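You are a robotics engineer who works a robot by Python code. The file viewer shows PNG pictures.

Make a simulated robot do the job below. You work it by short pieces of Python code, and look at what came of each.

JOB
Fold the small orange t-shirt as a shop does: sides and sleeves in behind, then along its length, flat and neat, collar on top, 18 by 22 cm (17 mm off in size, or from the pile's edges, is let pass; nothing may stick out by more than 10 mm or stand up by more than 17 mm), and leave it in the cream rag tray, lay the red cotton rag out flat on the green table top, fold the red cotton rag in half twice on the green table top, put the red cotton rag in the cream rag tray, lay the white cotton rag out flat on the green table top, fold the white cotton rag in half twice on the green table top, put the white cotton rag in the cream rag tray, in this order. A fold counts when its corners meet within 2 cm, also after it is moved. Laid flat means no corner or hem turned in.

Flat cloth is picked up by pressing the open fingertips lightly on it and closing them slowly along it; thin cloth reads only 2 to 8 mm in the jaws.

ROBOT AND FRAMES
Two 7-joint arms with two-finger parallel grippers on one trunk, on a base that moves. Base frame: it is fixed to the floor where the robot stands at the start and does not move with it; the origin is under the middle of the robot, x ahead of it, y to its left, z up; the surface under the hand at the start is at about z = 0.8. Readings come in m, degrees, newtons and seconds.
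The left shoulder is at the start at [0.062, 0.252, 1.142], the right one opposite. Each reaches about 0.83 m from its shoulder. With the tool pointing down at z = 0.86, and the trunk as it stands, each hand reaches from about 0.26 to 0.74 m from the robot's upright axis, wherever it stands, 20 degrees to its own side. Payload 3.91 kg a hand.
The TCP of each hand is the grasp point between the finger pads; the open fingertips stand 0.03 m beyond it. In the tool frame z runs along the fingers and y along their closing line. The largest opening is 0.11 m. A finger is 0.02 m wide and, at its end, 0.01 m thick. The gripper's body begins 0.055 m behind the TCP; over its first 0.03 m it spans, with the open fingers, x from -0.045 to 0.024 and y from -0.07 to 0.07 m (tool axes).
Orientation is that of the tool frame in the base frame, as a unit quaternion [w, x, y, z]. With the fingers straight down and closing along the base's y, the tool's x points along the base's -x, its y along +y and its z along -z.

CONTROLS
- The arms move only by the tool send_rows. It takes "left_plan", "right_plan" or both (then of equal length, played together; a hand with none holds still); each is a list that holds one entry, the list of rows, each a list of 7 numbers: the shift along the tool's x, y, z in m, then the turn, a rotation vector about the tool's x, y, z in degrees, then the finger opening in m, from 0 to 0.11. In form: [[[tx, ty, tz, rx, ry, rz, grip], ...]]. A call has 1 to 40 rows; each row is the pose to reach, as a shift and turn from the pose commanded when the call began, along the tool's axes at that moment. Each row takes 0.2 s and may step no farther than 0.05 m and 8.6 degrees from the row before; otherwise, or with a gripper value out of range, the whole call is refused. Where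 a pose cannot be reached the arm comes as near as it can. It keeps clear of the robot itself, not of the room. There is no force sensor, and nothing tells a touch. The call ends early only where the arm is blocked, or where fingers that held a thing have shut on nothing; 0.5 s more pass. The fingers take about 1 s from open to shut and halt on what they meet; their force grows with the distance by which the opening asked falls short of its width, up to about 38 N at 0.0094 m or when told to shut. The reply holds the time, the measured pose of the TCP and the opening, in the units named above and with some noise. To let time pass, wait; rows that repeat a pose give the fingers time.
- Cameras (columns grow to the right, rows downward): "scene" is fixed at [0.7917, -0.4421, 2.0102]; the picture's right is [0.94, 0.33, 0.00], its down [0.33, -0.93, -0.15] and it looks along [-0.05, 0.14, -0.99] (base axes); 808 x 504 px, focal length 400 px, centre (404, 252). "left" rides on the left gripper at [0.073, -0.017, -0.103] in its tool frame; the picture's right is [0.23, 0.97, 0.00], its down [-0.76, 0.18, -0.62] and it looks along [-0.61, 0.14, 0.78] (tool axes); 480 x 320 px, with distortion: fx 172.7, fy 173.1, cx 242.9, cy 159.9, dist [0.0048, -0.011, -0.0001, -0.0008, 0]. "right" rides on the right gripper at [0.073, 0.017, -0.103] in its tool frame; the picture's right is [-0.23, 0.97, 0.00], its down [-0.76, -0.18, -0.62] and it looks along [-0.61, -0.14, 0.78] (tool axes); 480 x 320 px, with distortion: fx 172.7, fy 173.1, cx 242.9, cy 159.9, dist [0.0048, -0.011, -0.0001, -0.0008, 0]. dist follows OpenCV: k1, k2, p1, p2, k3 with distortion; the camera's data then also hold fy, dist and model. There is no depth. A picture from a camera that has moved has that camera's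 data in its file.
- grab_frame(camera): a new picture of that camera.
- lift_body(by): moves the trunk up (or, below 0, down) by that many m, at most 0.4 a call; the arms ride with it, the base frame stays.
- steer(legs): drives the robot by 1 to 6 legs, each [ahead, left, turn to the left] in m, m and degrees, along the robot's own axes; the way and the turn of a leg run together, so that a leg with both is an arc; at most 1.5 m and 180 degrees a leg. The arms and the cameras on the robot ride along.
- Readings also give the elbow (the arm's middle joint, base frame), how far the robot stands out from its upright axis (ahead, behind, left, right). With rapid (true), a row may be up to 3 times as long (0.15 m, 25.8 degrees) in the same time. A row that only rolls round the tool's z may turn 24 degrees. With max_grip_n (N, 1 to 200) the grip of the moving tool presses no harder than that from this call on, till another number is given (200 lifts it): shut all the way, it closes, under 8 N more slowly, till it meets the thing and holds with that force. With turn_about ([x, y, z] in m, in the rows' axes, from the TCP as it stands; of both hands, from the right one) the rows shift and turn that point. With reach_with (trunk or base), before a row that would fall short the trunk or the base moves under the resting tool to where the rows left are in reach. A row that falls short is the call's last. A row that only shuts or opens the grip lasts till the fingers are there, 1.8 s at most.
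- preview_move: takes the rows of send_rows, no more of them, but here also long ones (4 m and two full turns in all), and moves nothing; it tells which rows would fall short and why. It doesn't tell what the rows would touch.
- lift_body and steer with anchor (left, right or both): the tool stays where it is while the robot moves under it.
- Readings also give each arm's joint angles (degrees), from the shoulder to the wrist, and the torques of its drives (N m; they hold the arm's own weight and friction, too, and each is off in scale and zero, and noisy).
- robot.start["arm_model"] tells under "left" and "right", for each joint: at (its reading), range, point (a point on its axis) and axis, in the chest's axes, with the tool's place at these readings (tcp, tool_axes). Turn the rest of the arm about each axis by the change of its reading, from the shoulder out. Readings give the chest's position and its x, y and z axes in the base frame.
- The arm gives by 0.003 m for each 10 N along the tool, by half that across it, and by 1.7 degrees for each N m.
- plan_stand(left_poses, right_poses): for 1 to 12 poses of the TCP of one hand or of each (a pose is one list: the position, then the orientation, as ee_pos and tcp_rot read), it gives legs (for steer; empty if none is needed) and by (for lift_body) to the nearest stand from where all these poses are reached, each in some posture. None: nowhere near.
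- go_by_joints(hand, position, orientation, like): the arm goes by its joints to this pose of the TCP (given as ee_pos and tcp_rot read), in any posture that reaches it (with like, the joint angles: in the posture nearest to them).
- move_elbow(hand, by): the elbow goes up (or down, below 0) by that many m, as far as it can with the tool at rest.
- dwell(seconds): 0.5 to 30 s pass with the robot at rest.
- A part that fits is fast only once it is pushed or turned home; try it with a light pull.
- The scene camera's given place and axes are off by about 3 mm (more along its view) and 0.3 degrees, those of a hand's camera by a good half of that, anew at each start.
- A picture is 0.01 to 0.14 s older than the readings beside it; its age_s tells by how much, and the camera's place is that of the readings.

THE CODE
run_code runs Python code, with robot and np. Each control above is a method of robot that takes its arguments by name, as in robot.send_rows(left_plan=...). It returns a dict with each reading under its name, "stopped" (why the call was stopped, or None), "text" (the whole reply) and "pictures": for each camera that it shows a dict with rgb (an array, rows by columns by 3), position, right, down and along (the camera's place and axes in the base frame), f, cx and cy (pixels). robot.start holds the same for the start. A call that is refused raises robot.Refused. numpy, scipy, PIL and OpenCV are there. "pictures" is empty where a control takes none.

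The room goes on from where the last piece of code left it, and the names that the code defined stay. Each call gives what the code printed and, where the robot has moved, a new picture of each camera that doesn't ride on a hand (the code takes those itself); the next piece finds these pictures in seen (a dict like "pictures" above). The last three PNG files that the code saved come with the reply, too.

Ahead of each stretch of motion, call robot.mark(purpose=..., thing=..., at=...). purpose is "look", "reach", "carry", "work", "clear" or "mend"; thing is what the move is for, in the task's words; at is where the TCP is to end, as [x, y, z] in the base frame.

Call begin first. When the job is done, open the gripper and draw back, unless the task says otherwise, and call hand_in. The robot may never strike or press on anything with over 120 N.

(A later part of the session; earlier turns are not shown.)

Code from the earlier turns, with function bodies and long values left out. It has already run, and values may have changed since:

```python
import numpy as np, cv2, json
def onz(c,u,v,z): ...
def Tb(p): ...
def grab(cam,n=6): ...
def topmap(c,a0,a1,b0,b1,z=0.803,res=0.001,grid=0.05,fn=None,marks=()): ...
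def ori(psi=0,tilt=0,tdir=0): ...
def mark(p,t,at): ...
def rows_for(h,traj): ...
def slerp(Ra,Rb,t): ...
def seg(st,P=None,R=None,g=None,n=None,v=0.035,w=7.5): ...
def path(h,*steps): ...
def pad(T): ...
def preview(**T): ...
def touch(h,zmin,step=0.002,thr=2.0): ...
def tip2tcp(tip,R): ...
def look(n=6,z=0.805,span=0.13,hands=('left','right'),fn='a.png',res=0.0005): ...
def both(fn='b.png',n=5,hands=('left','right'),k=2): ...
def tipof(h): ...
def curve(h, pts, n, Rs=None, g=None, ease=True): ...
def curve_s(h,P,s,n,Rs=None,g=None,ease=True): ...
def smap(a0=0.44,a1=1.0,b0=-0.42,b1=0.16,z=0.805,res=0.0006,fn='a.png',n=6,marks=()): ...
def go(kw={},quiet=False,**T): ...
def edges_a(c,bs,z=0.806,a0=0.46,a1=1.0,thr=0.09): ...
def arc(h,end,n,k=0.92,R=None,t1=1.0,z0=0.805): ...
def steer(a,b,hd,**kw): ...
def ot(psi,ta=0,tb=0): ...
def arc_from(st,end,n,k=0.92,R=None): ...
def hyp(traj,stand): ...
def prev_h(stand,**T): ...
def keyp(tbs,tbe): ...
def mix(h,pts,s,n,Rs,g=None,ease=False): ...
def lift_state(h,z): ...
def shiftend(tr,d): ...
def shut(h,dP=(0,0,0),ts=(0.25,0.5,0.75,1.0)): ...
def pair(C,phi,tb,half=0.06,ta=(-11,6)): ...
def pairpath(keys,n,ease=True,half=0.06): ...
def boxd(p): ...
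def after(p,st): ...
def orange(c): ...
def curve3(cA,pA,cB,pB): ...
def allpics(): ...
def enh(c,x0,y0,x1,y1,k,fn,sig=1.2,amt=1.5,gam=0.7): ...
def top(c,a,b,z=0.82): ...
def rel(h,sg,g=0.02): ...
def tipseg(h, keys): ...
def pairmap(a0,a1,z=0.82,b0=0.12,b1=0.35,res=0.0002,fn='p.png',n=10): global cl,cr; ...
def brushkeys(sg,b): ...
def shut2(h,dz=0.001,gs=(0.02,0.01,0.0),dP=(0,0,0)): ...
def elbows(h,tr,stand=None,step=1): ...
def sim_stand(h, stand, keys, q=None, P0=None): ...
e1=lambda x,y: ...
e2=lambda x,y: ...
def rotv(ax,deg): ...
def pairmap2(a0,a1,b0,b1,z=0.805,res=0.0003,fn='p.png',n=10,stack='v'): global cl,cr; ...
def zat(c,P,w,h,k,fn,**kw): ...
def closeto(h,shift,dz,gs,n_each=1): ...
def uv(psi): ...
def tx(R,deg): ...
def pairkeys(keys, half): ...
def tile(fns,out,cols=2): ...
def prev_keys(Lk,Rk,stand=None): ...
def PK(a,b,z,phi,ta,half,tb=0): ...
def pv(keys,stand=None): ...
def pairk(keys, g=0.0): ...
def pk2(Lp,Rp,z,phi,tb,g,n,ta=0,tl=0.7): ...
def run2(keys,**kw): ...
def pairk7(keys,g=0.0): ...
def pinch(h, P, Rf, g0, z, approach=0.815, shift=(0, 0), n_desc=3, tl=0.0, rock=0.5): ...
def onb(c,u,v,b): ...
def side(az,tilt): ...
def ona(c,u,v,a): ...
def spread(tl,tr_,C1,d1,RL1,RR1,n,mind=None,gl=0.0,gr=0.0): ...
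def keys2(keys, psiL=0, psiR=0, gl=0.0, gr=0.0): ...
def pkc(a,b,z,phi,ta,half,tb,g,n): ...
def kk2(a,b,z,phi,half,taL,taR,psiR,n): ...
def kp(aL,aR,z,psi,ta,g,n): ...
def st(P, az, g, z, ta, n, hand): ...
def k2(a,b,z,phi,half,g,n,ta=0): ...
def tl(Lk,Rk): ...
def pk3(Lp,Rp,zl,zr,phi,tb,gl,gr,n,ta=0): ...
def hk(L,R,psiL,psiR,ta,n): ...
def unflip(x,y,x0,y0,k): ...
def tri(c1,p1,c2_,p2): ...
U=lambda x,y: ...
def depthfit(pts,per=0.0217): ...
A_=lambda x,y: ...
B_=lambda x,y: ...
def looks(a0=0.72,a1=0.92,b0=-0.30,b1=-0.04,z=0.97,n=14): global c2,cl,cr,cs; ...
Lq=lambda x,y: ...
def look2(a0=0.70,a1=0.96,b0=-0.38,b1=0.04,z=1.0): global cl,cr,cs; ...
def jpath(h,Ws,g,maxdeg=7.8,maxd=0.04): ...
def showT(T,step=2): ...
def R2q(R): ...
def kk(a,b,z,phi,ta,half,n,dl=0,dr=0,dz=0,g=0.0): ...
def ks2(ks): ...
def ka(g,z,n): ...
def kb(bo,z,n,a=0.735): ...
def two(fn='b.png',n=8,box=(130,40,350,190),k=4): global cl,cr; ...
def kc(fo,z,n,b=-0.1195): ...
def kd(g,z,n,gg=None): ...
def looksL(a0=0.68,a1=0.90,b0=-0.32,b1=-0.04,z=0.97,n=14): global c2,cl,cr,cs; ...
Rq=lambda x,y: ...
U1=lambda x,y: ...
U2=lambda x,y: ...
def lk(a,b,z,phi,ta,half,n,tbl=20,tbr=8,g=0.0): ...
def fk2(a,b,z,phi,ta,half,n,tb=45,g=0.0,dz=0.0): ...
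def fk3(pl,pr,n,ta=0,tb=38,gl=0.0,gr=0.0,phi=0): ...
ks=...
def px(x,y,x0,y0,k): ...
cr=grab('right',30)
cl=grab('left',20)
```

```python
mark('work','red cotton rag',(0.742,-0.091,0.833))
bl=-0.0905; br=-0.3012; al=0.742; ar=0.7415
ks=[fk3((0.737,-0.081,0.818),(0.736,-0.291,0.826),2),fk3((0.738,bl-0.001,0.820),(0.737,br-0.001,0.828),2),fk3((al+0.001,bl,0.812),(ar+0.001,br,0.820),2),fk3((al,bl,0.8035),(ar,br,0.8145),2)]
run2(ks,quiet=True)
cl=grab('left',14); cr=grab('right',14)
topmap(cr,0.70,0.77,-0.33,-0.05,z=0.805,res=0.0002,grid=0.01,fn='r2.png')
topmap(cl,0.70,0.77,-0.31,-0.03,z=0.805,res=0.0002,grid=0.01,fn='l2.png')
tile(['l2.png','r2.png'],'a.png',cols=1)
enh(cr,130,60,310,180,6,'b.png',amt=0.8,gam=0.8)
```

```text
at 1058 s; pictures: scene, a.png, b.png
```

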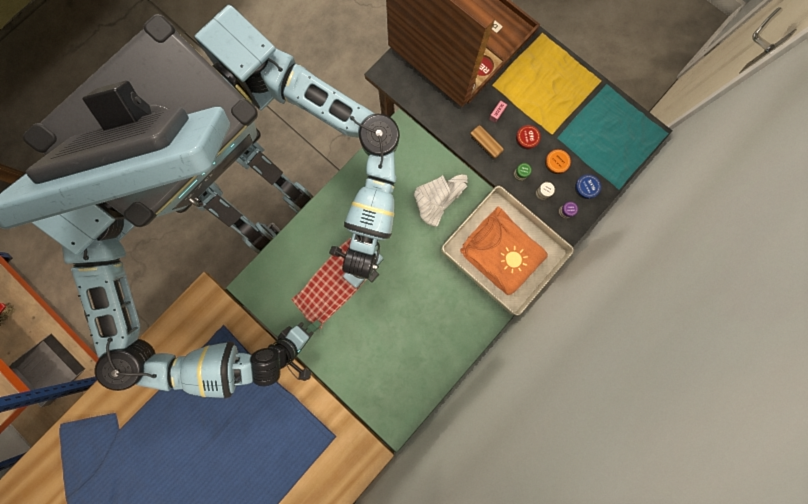

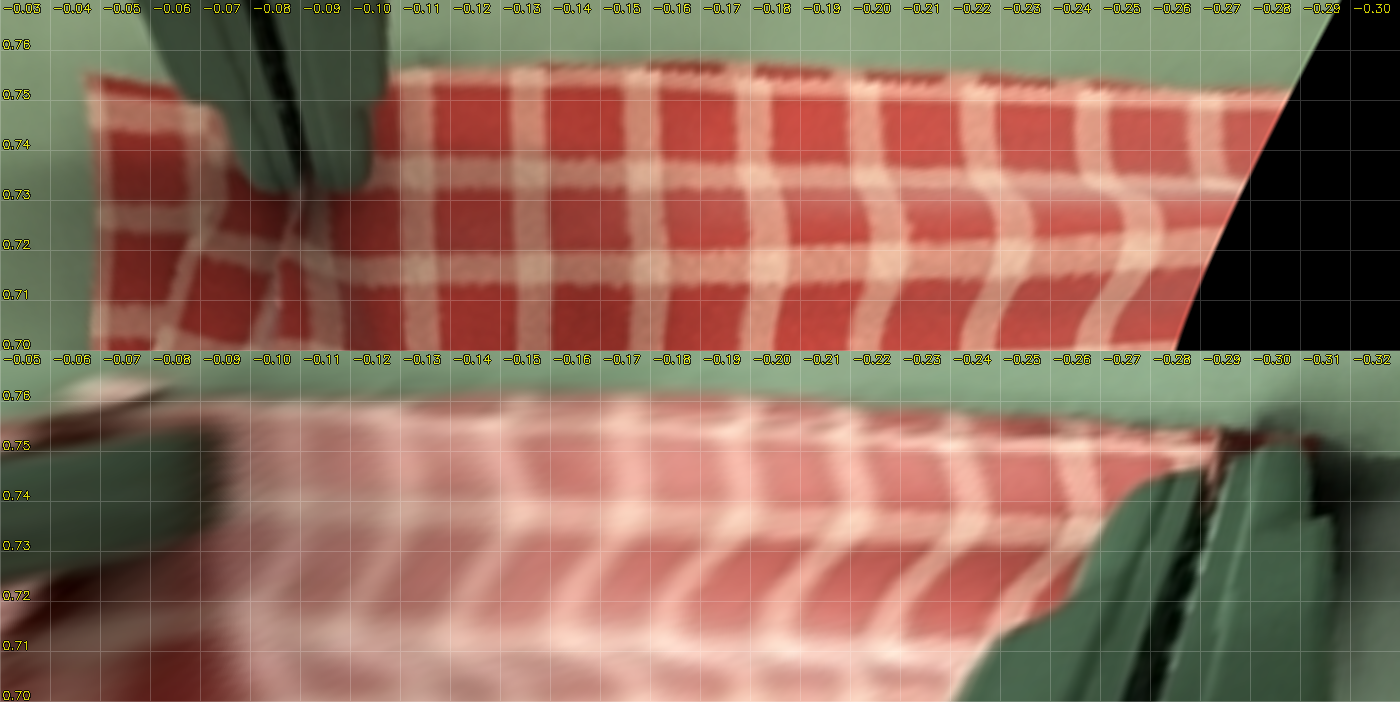

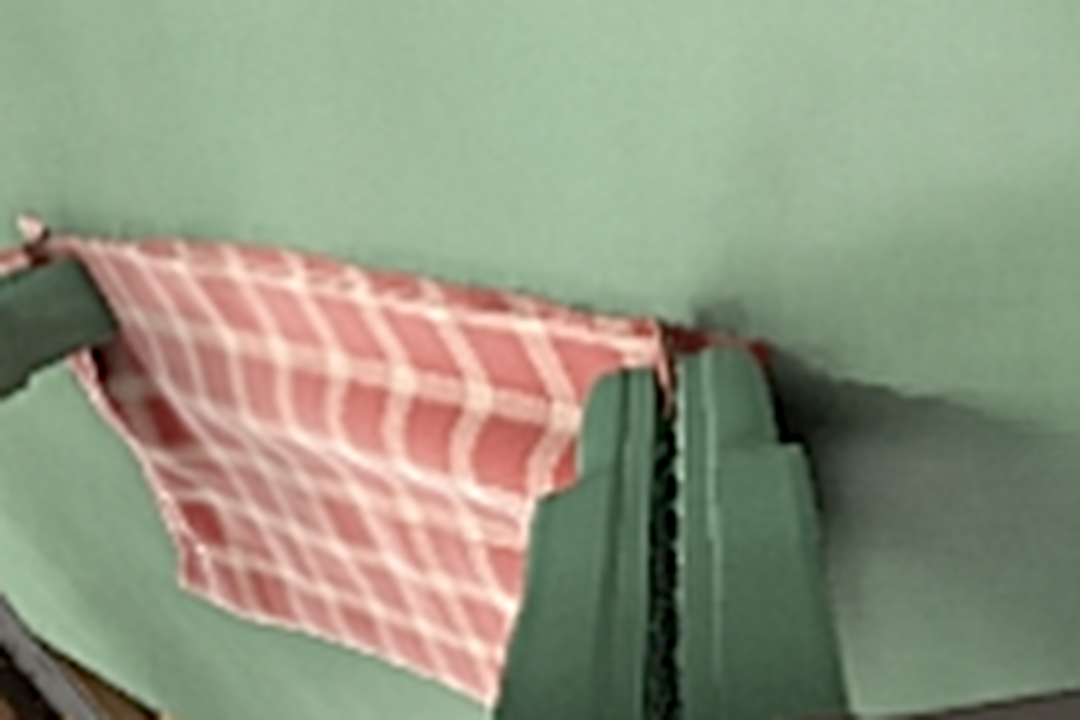

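```python
mark('work','red cotton rag',(0.742,-0.07,0.834))
ks=[]
rr=[((ar,br+0.005,0.8195),0.016),((ar,br+0.004,0.820),0.018),((ar,br-0.004,0.823),0.018),((ar,br-0.014,0.828),0.018),((ar,br-0.024,0.836),0.02),((ar,br-0.028,0.844),0.024)]
for g,(pr,gr) in zip([0.012,0.020,0.028,0.036,0.042,0.042],rr):
    ks.append(fk3((al,bl+g/2-0.001,0.8037),pr,1,gl=g,gr=gr))
run2(ks,quiet=True)
mark('clear','red cotton rag',(0.742,-0.07,0.875))
ks=[fk3((al,bl+0.02,0.82),(ar,br-0.028,0.852),2,gl=0.042,gr=0.03,tb=30),fk3((al,bl+0.02,0.845),(ar-0.005,br-0.015,0.858),2,gl=0.042,gr=0.036,tb=18)]
run2(ks)
cl=grab('left',20); cr=grab('right',20)
topmap(cr,0.61,0.77,-0.34,-0.03,z=0.806,res=0.00025,grid=0.01,fn='r2.png')
topmap(cl,0.61,0.77,-0.34,-0.03,z=0.806,res=0.00025,grid=0.01,fn='l2.png')
tile(['l2.png','r2.png'],'a.png',cols=1)
enh(cr,130,40,330,180,6,'b.png',amt=0.8,gam=0.8)
```

```text
left t 1061.6 tip [ 0.7419 -0.0705  0.8449] err mm [-0.1  0.1 -0.1] deg [-0.1 -0.   0.3] open 0.0418 q [111  24 -97  86  87 -80  63] tq [20.07, 0.64, 7.72, 0.55]
right t 1061.6 tip [ 0.7363 -0.3163  0.8581] err mm [-0.2 -0.1  0.1] deg [-0.  -0.1 -0. ] open 0.0362 q [ 109   40  -94   94   96  -68 -129] tq [14.49, 0.04, 8.07, 0.04]
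at 1062 s; pictures: scene, a.png, b.png
```

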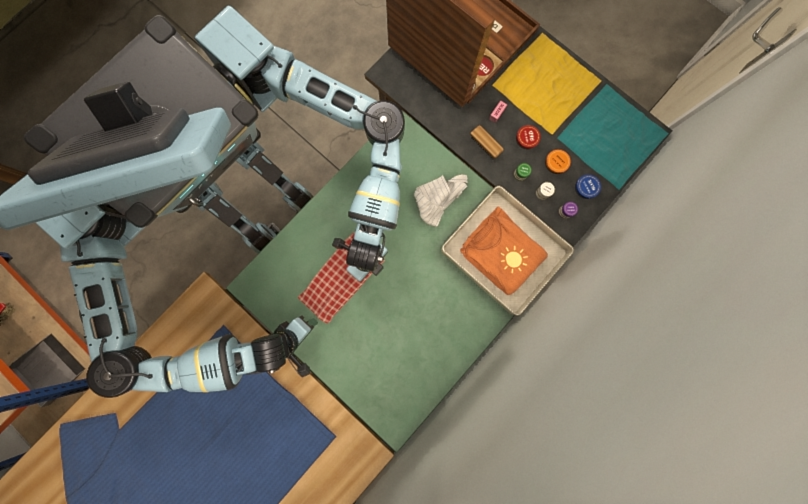

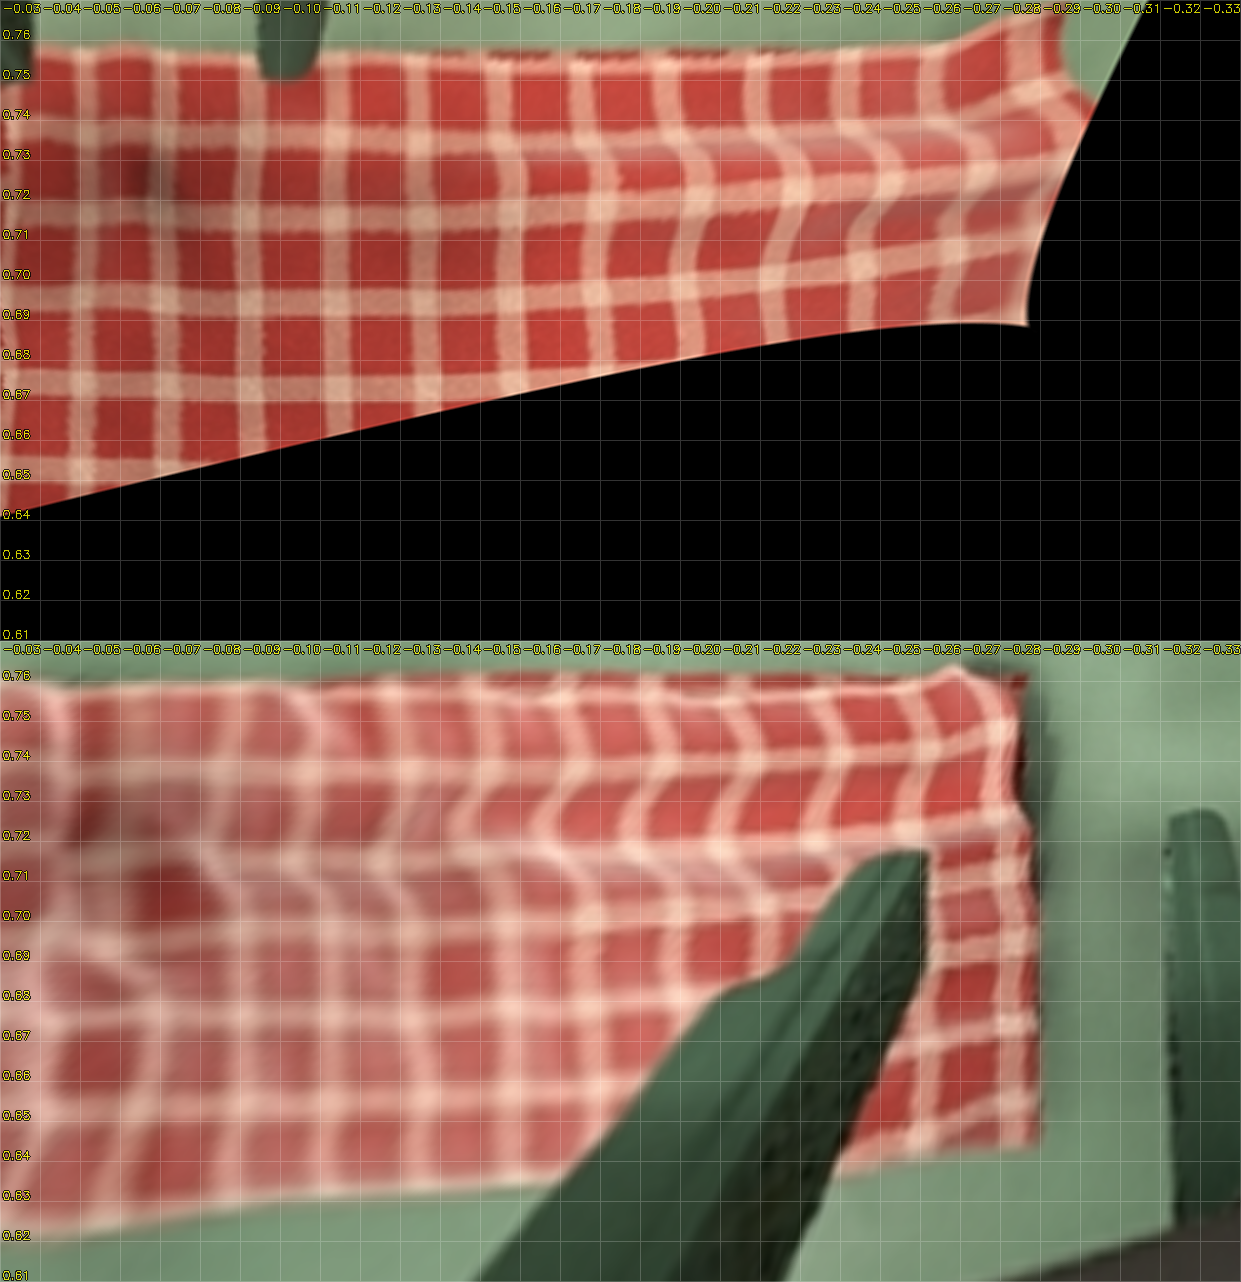

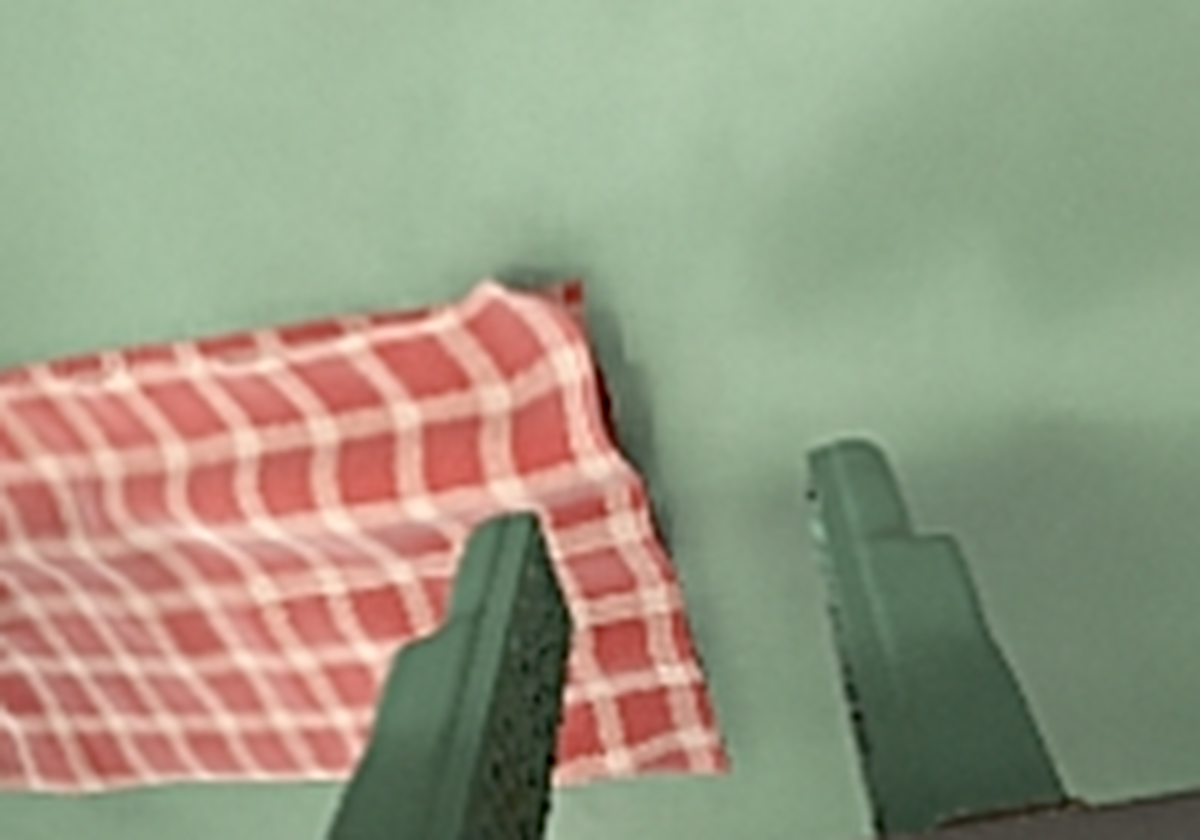

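```python
mark('work','red cotton rag',(0.72,-0.275,0.86))
L=tipseg('left',[((0.755,-0.06,0.858),ot(-60,0,0),0.042,7),((0.765,-0.055,0.855),ot(-125,0,0),0.042,8),((0.765,-0.055,0.84),ot(-178,-3,0),0.042,7)])
R_=tipseg('right',[((0.725,-0.29,0.858),ot(135,0,8),0.02,7),((0.715,-0.278,0.84),ot(90,0,0),0.004,8)])
r=robot.preview_move(left_plan=[rows_for('left',L)]); print(r['text'][:200])
go(left=L,right=R_)
cl=grab('left',25); cr=grab('right',25)
topmap(cr,0.62,0.78,-0.31,-0.15,z=0.806,res=0.00022,grid=0.01,fn='r2.png')
topmap(cl,0.61,0.77,-0.15,0.01,z=0.806,res=0.00022,grid=0.01,fn='l2.png')
tile(['l2.png','r2.png'],'a.png',cols=2)
two(box=(100,30,380,190),k=4)
```

```text
every row is in reach
left t 1067.1 tip [ 0.7652 -0.0547  0.8396] err mm [ 0.2  0.2 -0.4] deg [ 0.1 -0.1  0.1] open 0.0418 q [ 111   21  -98   76   91  -81 -123] tq [21.66, 0.81, 7.5, 0.83]
right t 1067.1 tip [ 0.7153 -0.2783  0.8397] err mm [ 0.3 -0.4 -0.3] deg [ 0.1 -0.1  0.1] open 0.005 q [ 113   26 -102   93   87  -77  -23] tq [14.77, 0.54, 7.89, -0.59]
at 1067 s; pictures: scene, a.png, b.png
```

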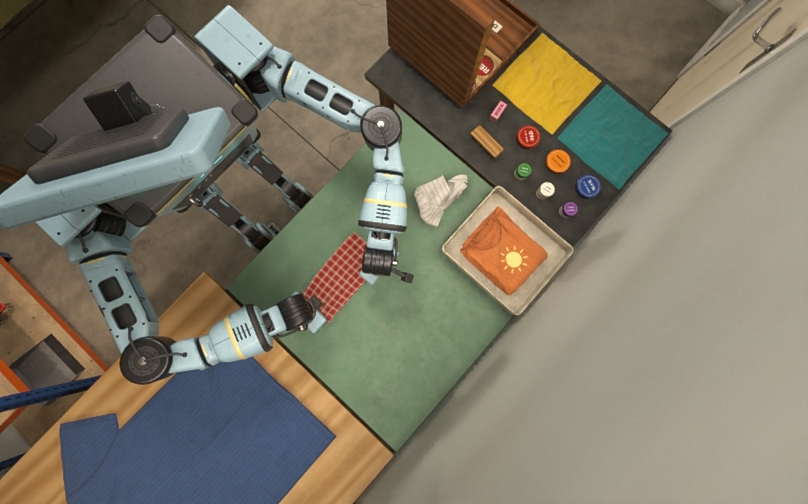

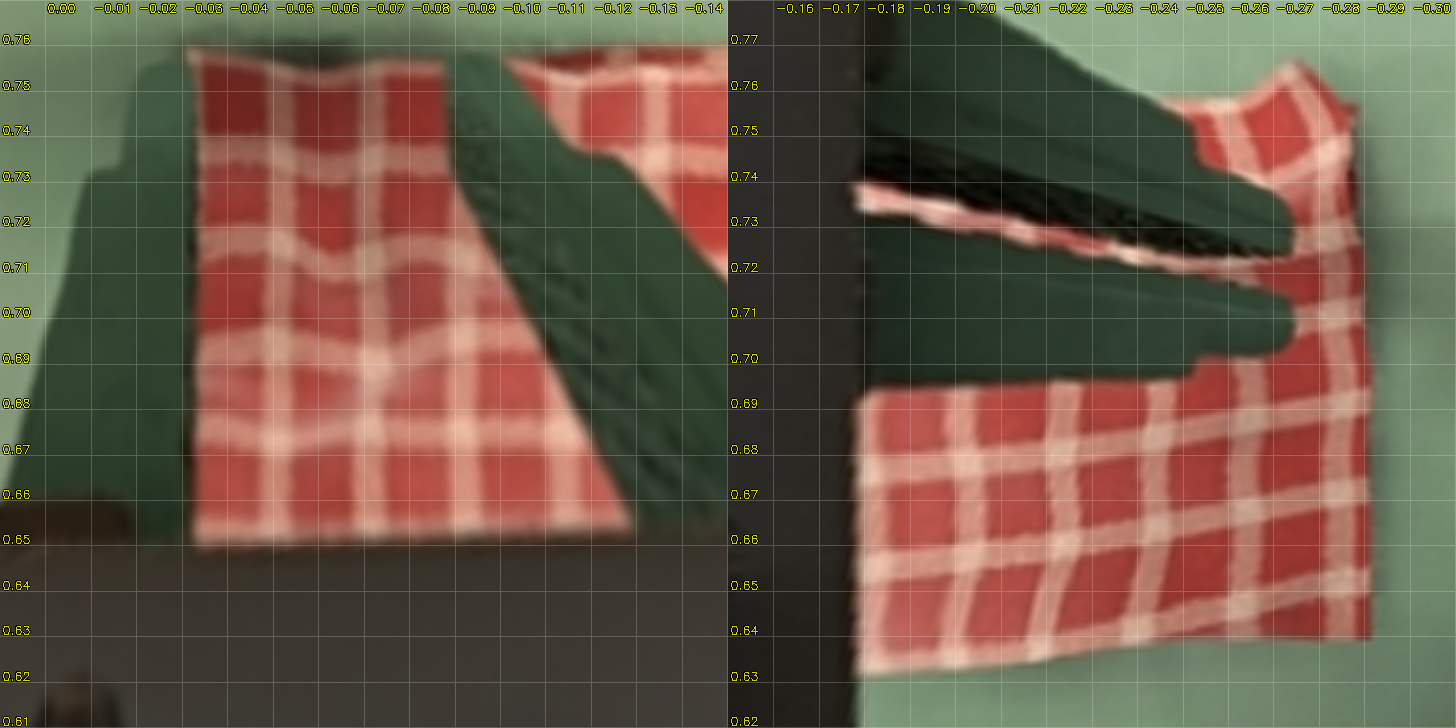

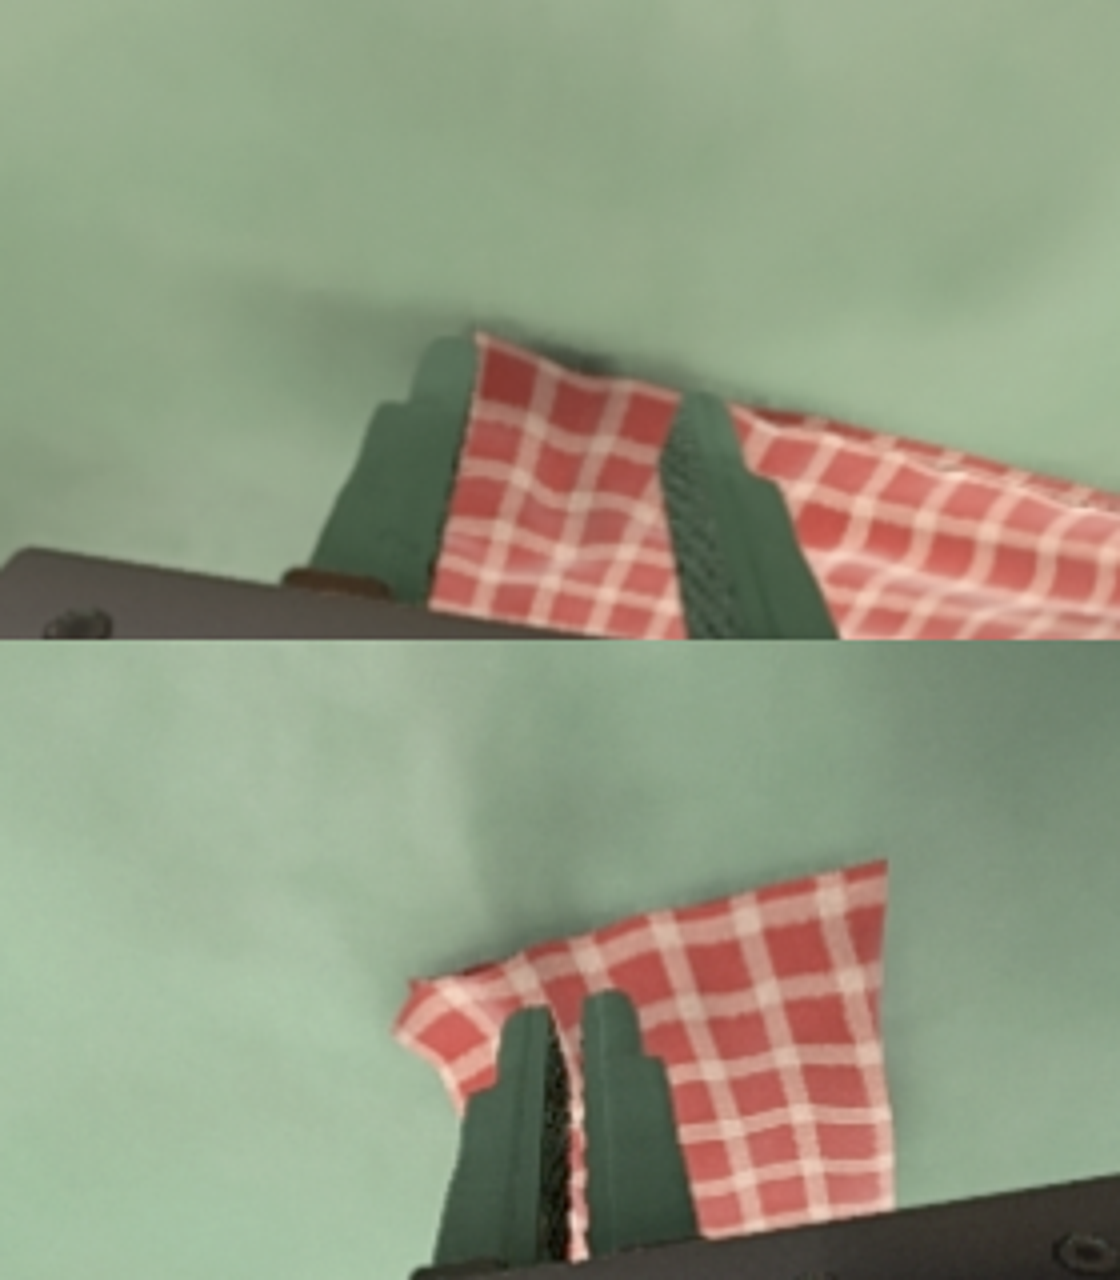

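```python
mark('work','red cotton rag',(0.735,-0.277,0.834))
Rr=ot(90,0,0); an=0.708; b_=-0.2765
def ko(g,z,n): return ((an+g/2,b_,z),Rr,g,n)
R_=tipseg('right',[ko(0.004,0.817,2),ko(0.004,0.8033,3)]+[ko(g,0.8033,1) for g in(0.012,0.019,0.026,0.033,0.040,0.046,0.046)]+[ko(0.046,0.815,1),((0.725,-0.27,0.845),ot(75,0,0),0.046,3)])
L=tipseg('left',[((0.768,-0.066,0.835),ot(-179,-3,0),0.042,6)])
go(left=L,right=R_)
cl=grab('left',25); cr=grab('right',25)
topmap(cr,0.62,0.78,-0.31,-0.15,z=0.806,res=0.00022,grid=0.01,fn='r2.png')
topmap(cl,0.61,0.77,-0.15,0.01,z=0.806,res=0.00022,grid=0.01,fn='l2.png')
tile(['l2.png','r2.png'],'a.png',cols=2)
two(box=(100,30,380,190),k=4)
```

```text
left t 1070.7 tip [ 0.7683 -0.0659  0.835 ] err mm [0.2 0.  0. ] deg [ 0.1 -0.1  0.1] open 0.0418 q [ 111   19  -98   74   90  -81 -124] tq [21.08, 0.72, 7.06, 0.4]
right t 1070.7 tip [ 0.7247 -0.2704  0.8459] err mm [-0.4 -0.5  0.9] deg [ 0.1 -0.1 -0.2] open 0.0461 q [ 113   25 -100   91   88  -78   -9] tq [15.53, 0.51, 7.88, -0.3]
at 1071 s; pictures: scene, a.png, b.png
```

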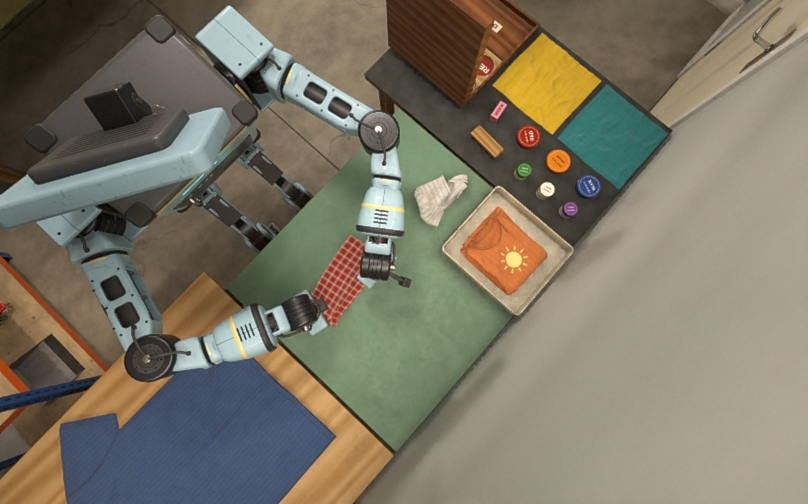

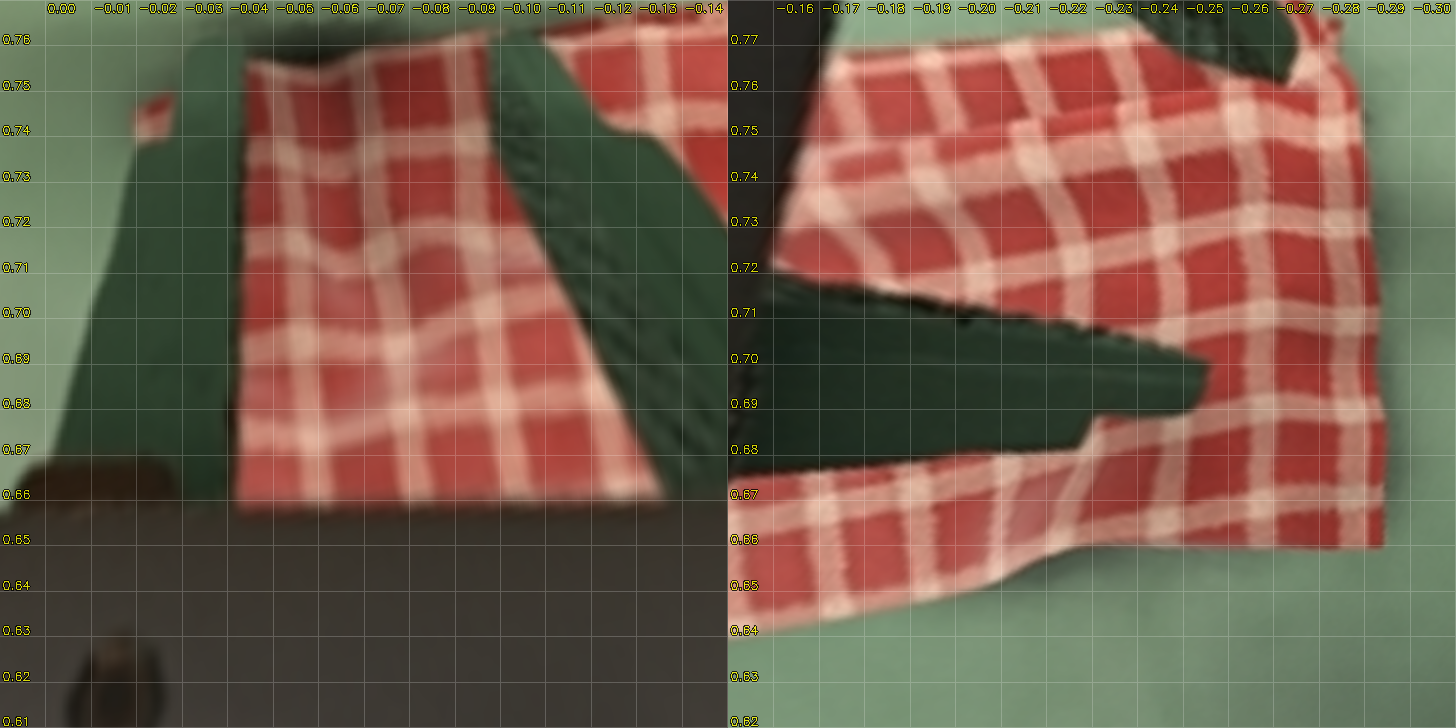

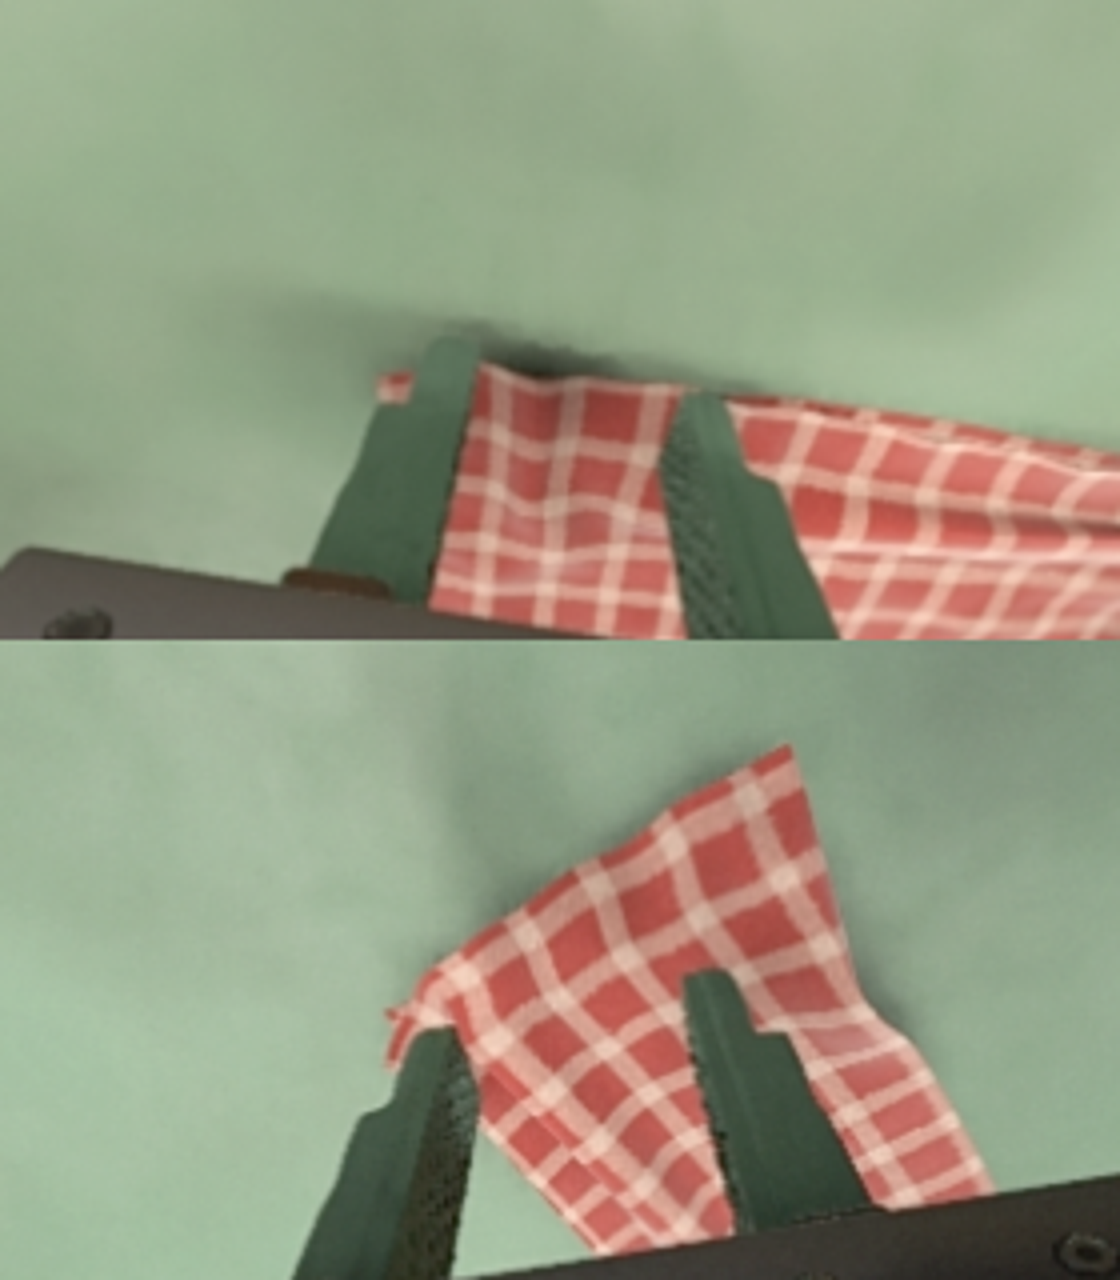

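```python
mark('look','red cotton rag',(0.70,-0.31,0.89))
R_=tipseg('right',[((0.72,-0.30,0.86),ot(40,0,0),0.046,5),((0.72,-0.315,0.862),ot(15,4,6),0.046,4)])
go(right=R_)
cr=grab('right',25); cs=grab('scene',14)
topmap(cr,0.66,0.80,-0.32,-0.14,z=0.806,res=0.0002,grid=0.01,fn='a.png')
enh(cr,120,20,300,160,6,'b.png',amt=0.7,gam=0.8)
topmap(cs,0.60,0.81,-0.33,0.0,z=0.806,res=0.0003,grid=0.02,fn='c.png')
```

```text
right t 1072.8 tip [ 0.7195 -0.3157  0.8621] err mm [-0.5 -0.7  0.1] deg [ 0.  -0.1 -0.2] open 0.0461 q [113  37 -98 101  85 -74  50] tq [13.89, 0.41, 8.14, -0.43]
at 1073 s; pictures: scene, a.png, b.png, c.png
```

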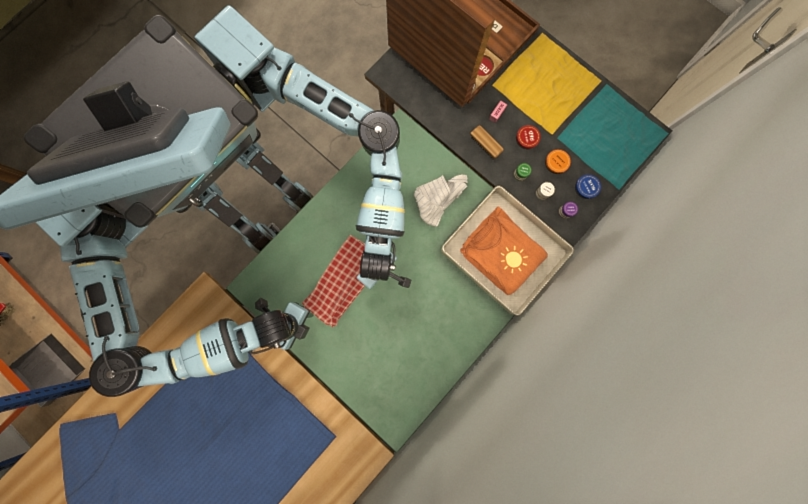

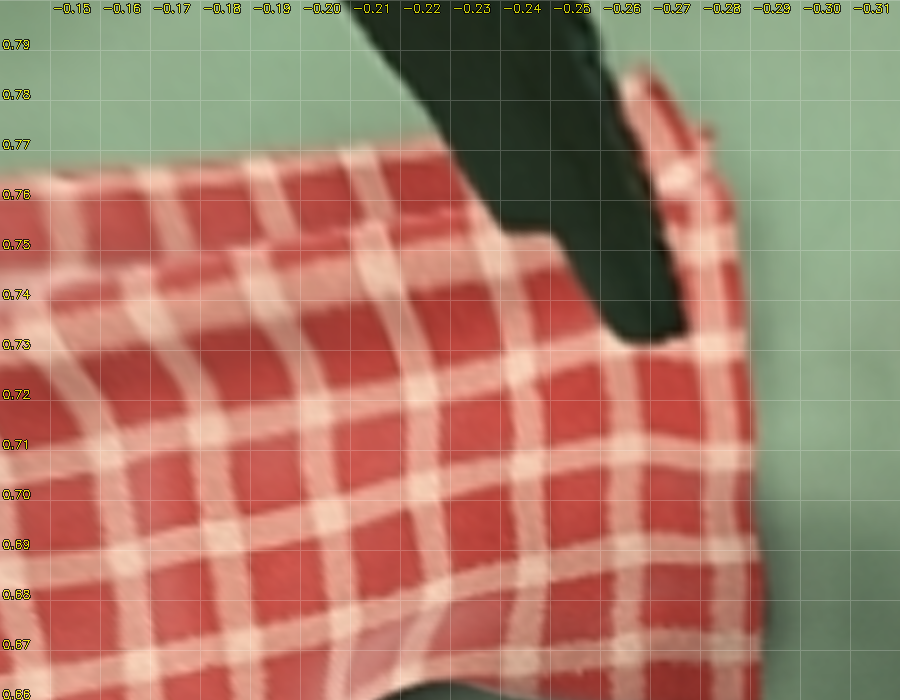

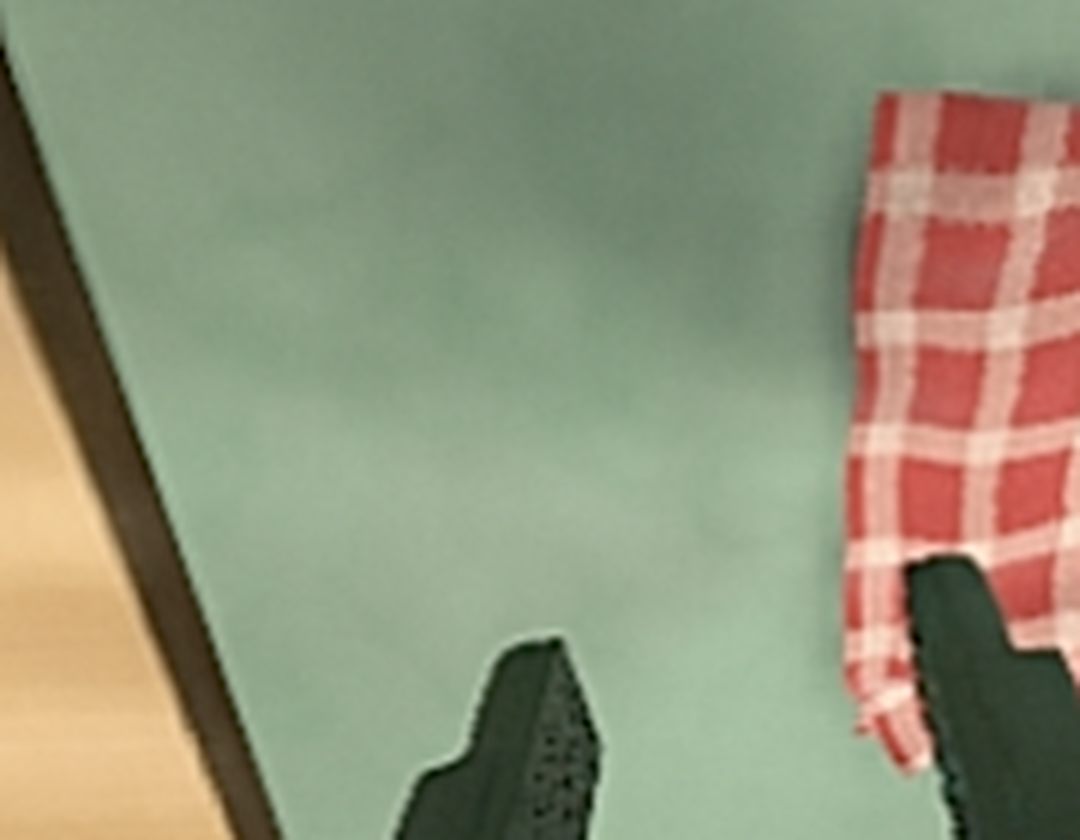

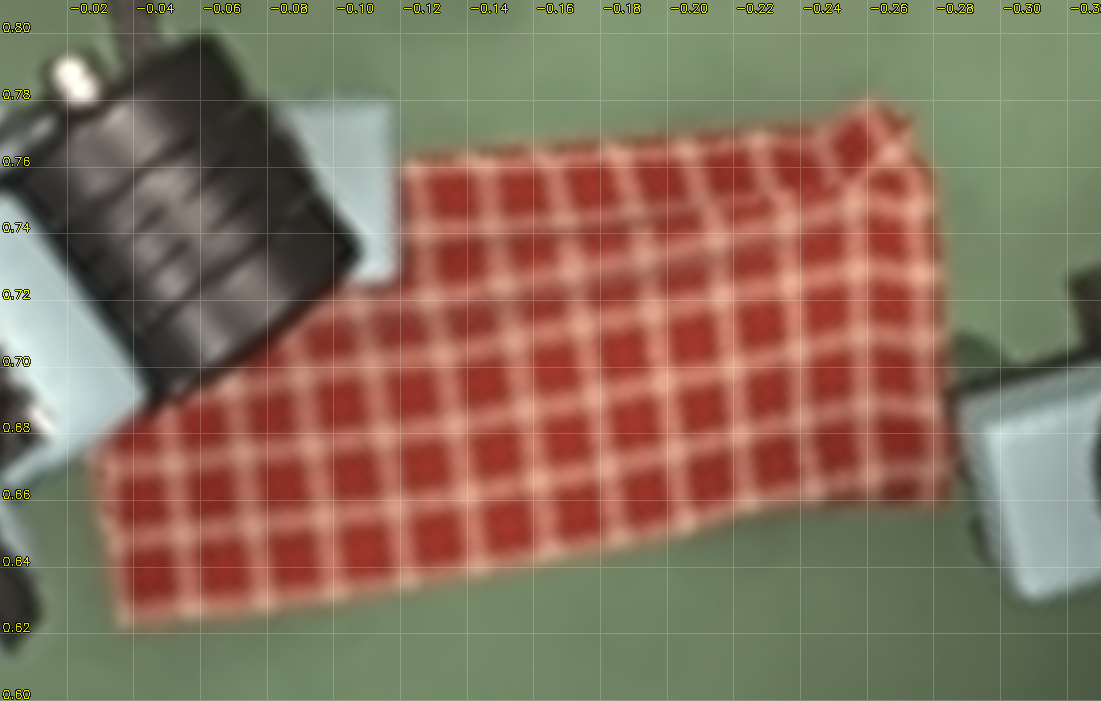

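```python
def ksm(P,d,g,zf,dz,n,psi,lev=0.0):
    # P: inner face of the pinning finger; d: unit direction of the stroke; the stroking finger rides dz higher
    d=np.array([d[0],d[1],0.]); t=min(4.0,np.degrees(np.arctan2(dz,g+0.01)))
    R=tx(ori(psi,t,np.degrees(np.arctan2(d[1],d[0]))),lev)
    c=np.array([P[0],P[1],0.])+d*g/2; c[2]=zf+(g/2+0.01)*np.sin(np.radians(t))
    return (c,R,g,n)
P=(0.767,-0.268); d=(-np.cos(np.radians(4)),-np.sin(np.radians(4)))
mark('work','red cotton rag',(0.765,-0.268,0.834))
R_=tipseg('right',[((0.745,-0.29,0.858),ot(55,0,2),0.02,5),ksm(P,d,0.004,0.832,0.002,6,94),ksm(P,d,0.004,0.8022,0.002,4,94)]+[ksm(P,d,g,0.8022,0.0024,1,94) for g in(0.012,0.019,0.026,0.033,0.040,0.040)])
go(right=R_)
cr=grab('right',14); cl=grab('left',14)
enh(cr,130,40,350,190,5,'b.png',amt=0.7,gam=0.8)
enh(cl,260,100,480,230,5,'a.png',amt=0.7,gam=0.8)
```

```text
right t 1077.2 tip [ 0.7474 -0.2702  0.805 ] err mm [ 0.2 -0.8  1.4] deg [ 0.  -0.2  0.3] open 0.0398 q [ 109   20 -101   79   89  -77  -35] tq [14.82, 0.4, 6.24, -0.2]
at 1077 s; pictures: scene, b.png, a.png
```

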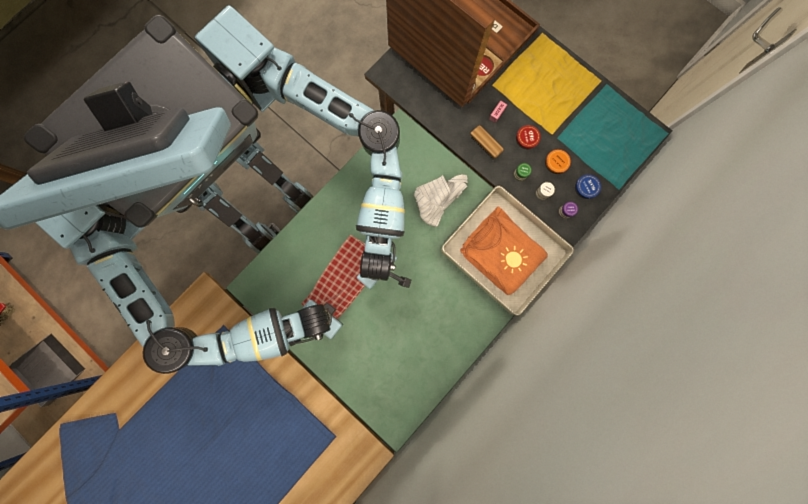

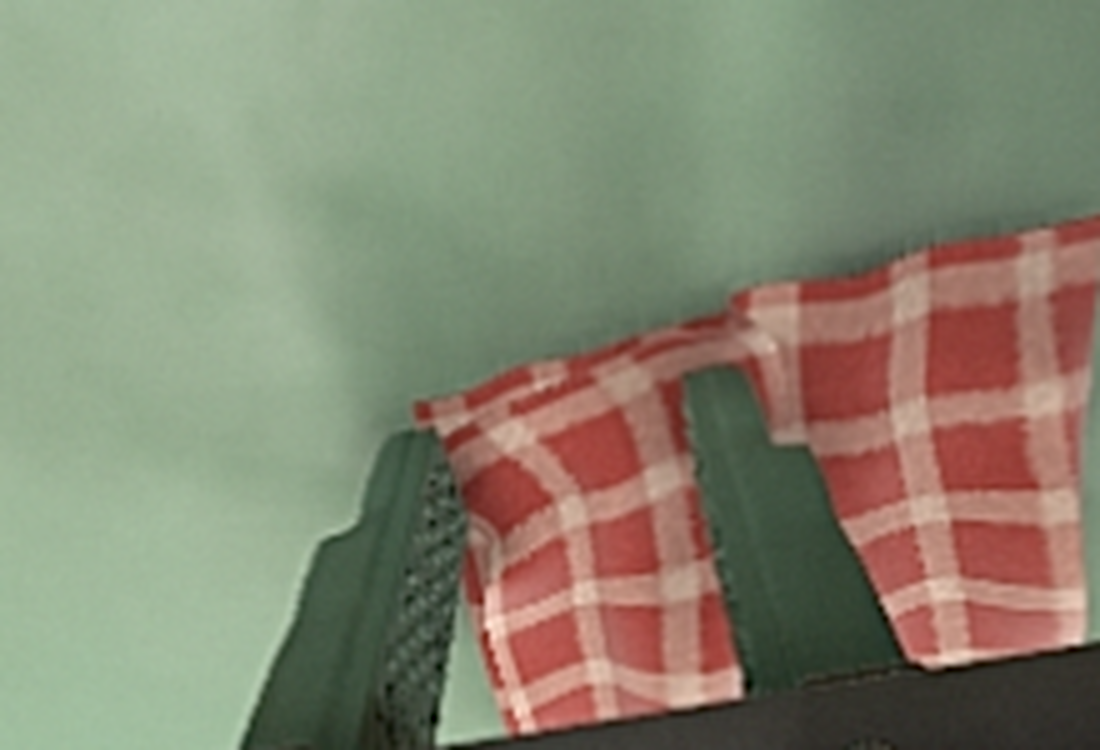

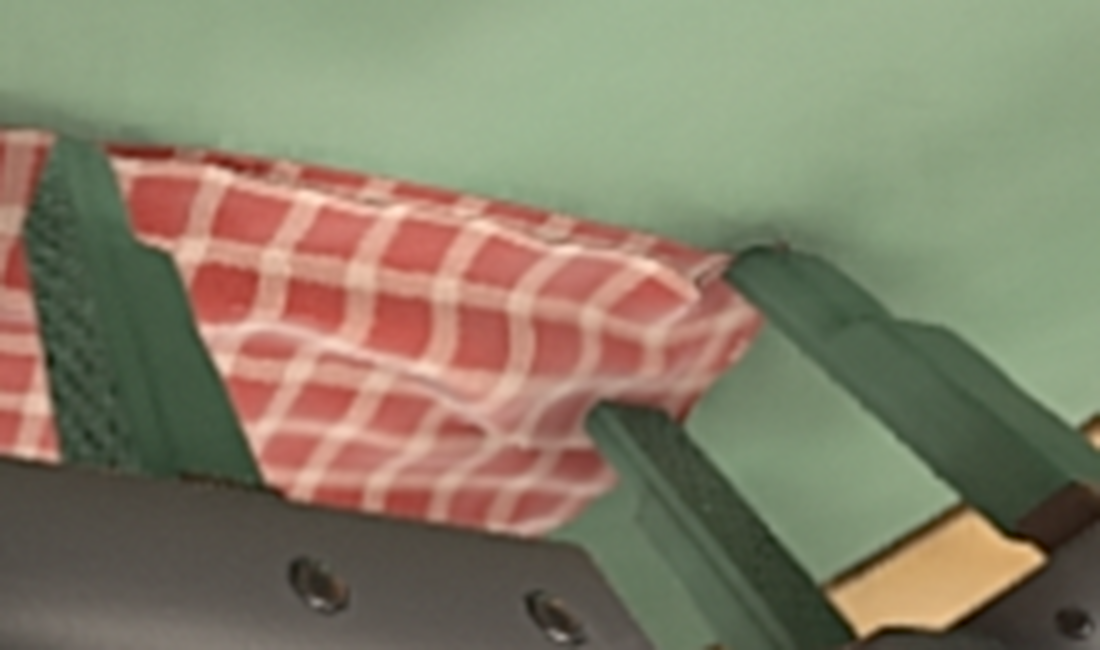

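```python
R_=tipseg('right',[ksm(P,d,g,0.8022,0.0027,1,94) for g in(0.047,0.054,0.061,0.068,0.075,0.075)])
go(right=R_)
cr=grab('right',14); cl=grab('left',14)
enh(cr,130,40,370,190,5,'b.png',amt=0.7,gam=0.8)
enh(cl,260,100,480,230,5,'a.png',amt=0.7,gam=0.8)
```

```text
right t 1078.7 tip [ 0.7299 -0.271   0.8053] err mm [ 0.1 -0.4  1.6] deg [ 0.1 -0.3 -0.1] open 0.0749 q [ 109   23 -102   85   86  -76  -31] tq [14.5, 0.71, 6.28, -0.03]
at 1079 s; pictures: scene, b.png, a.png
```

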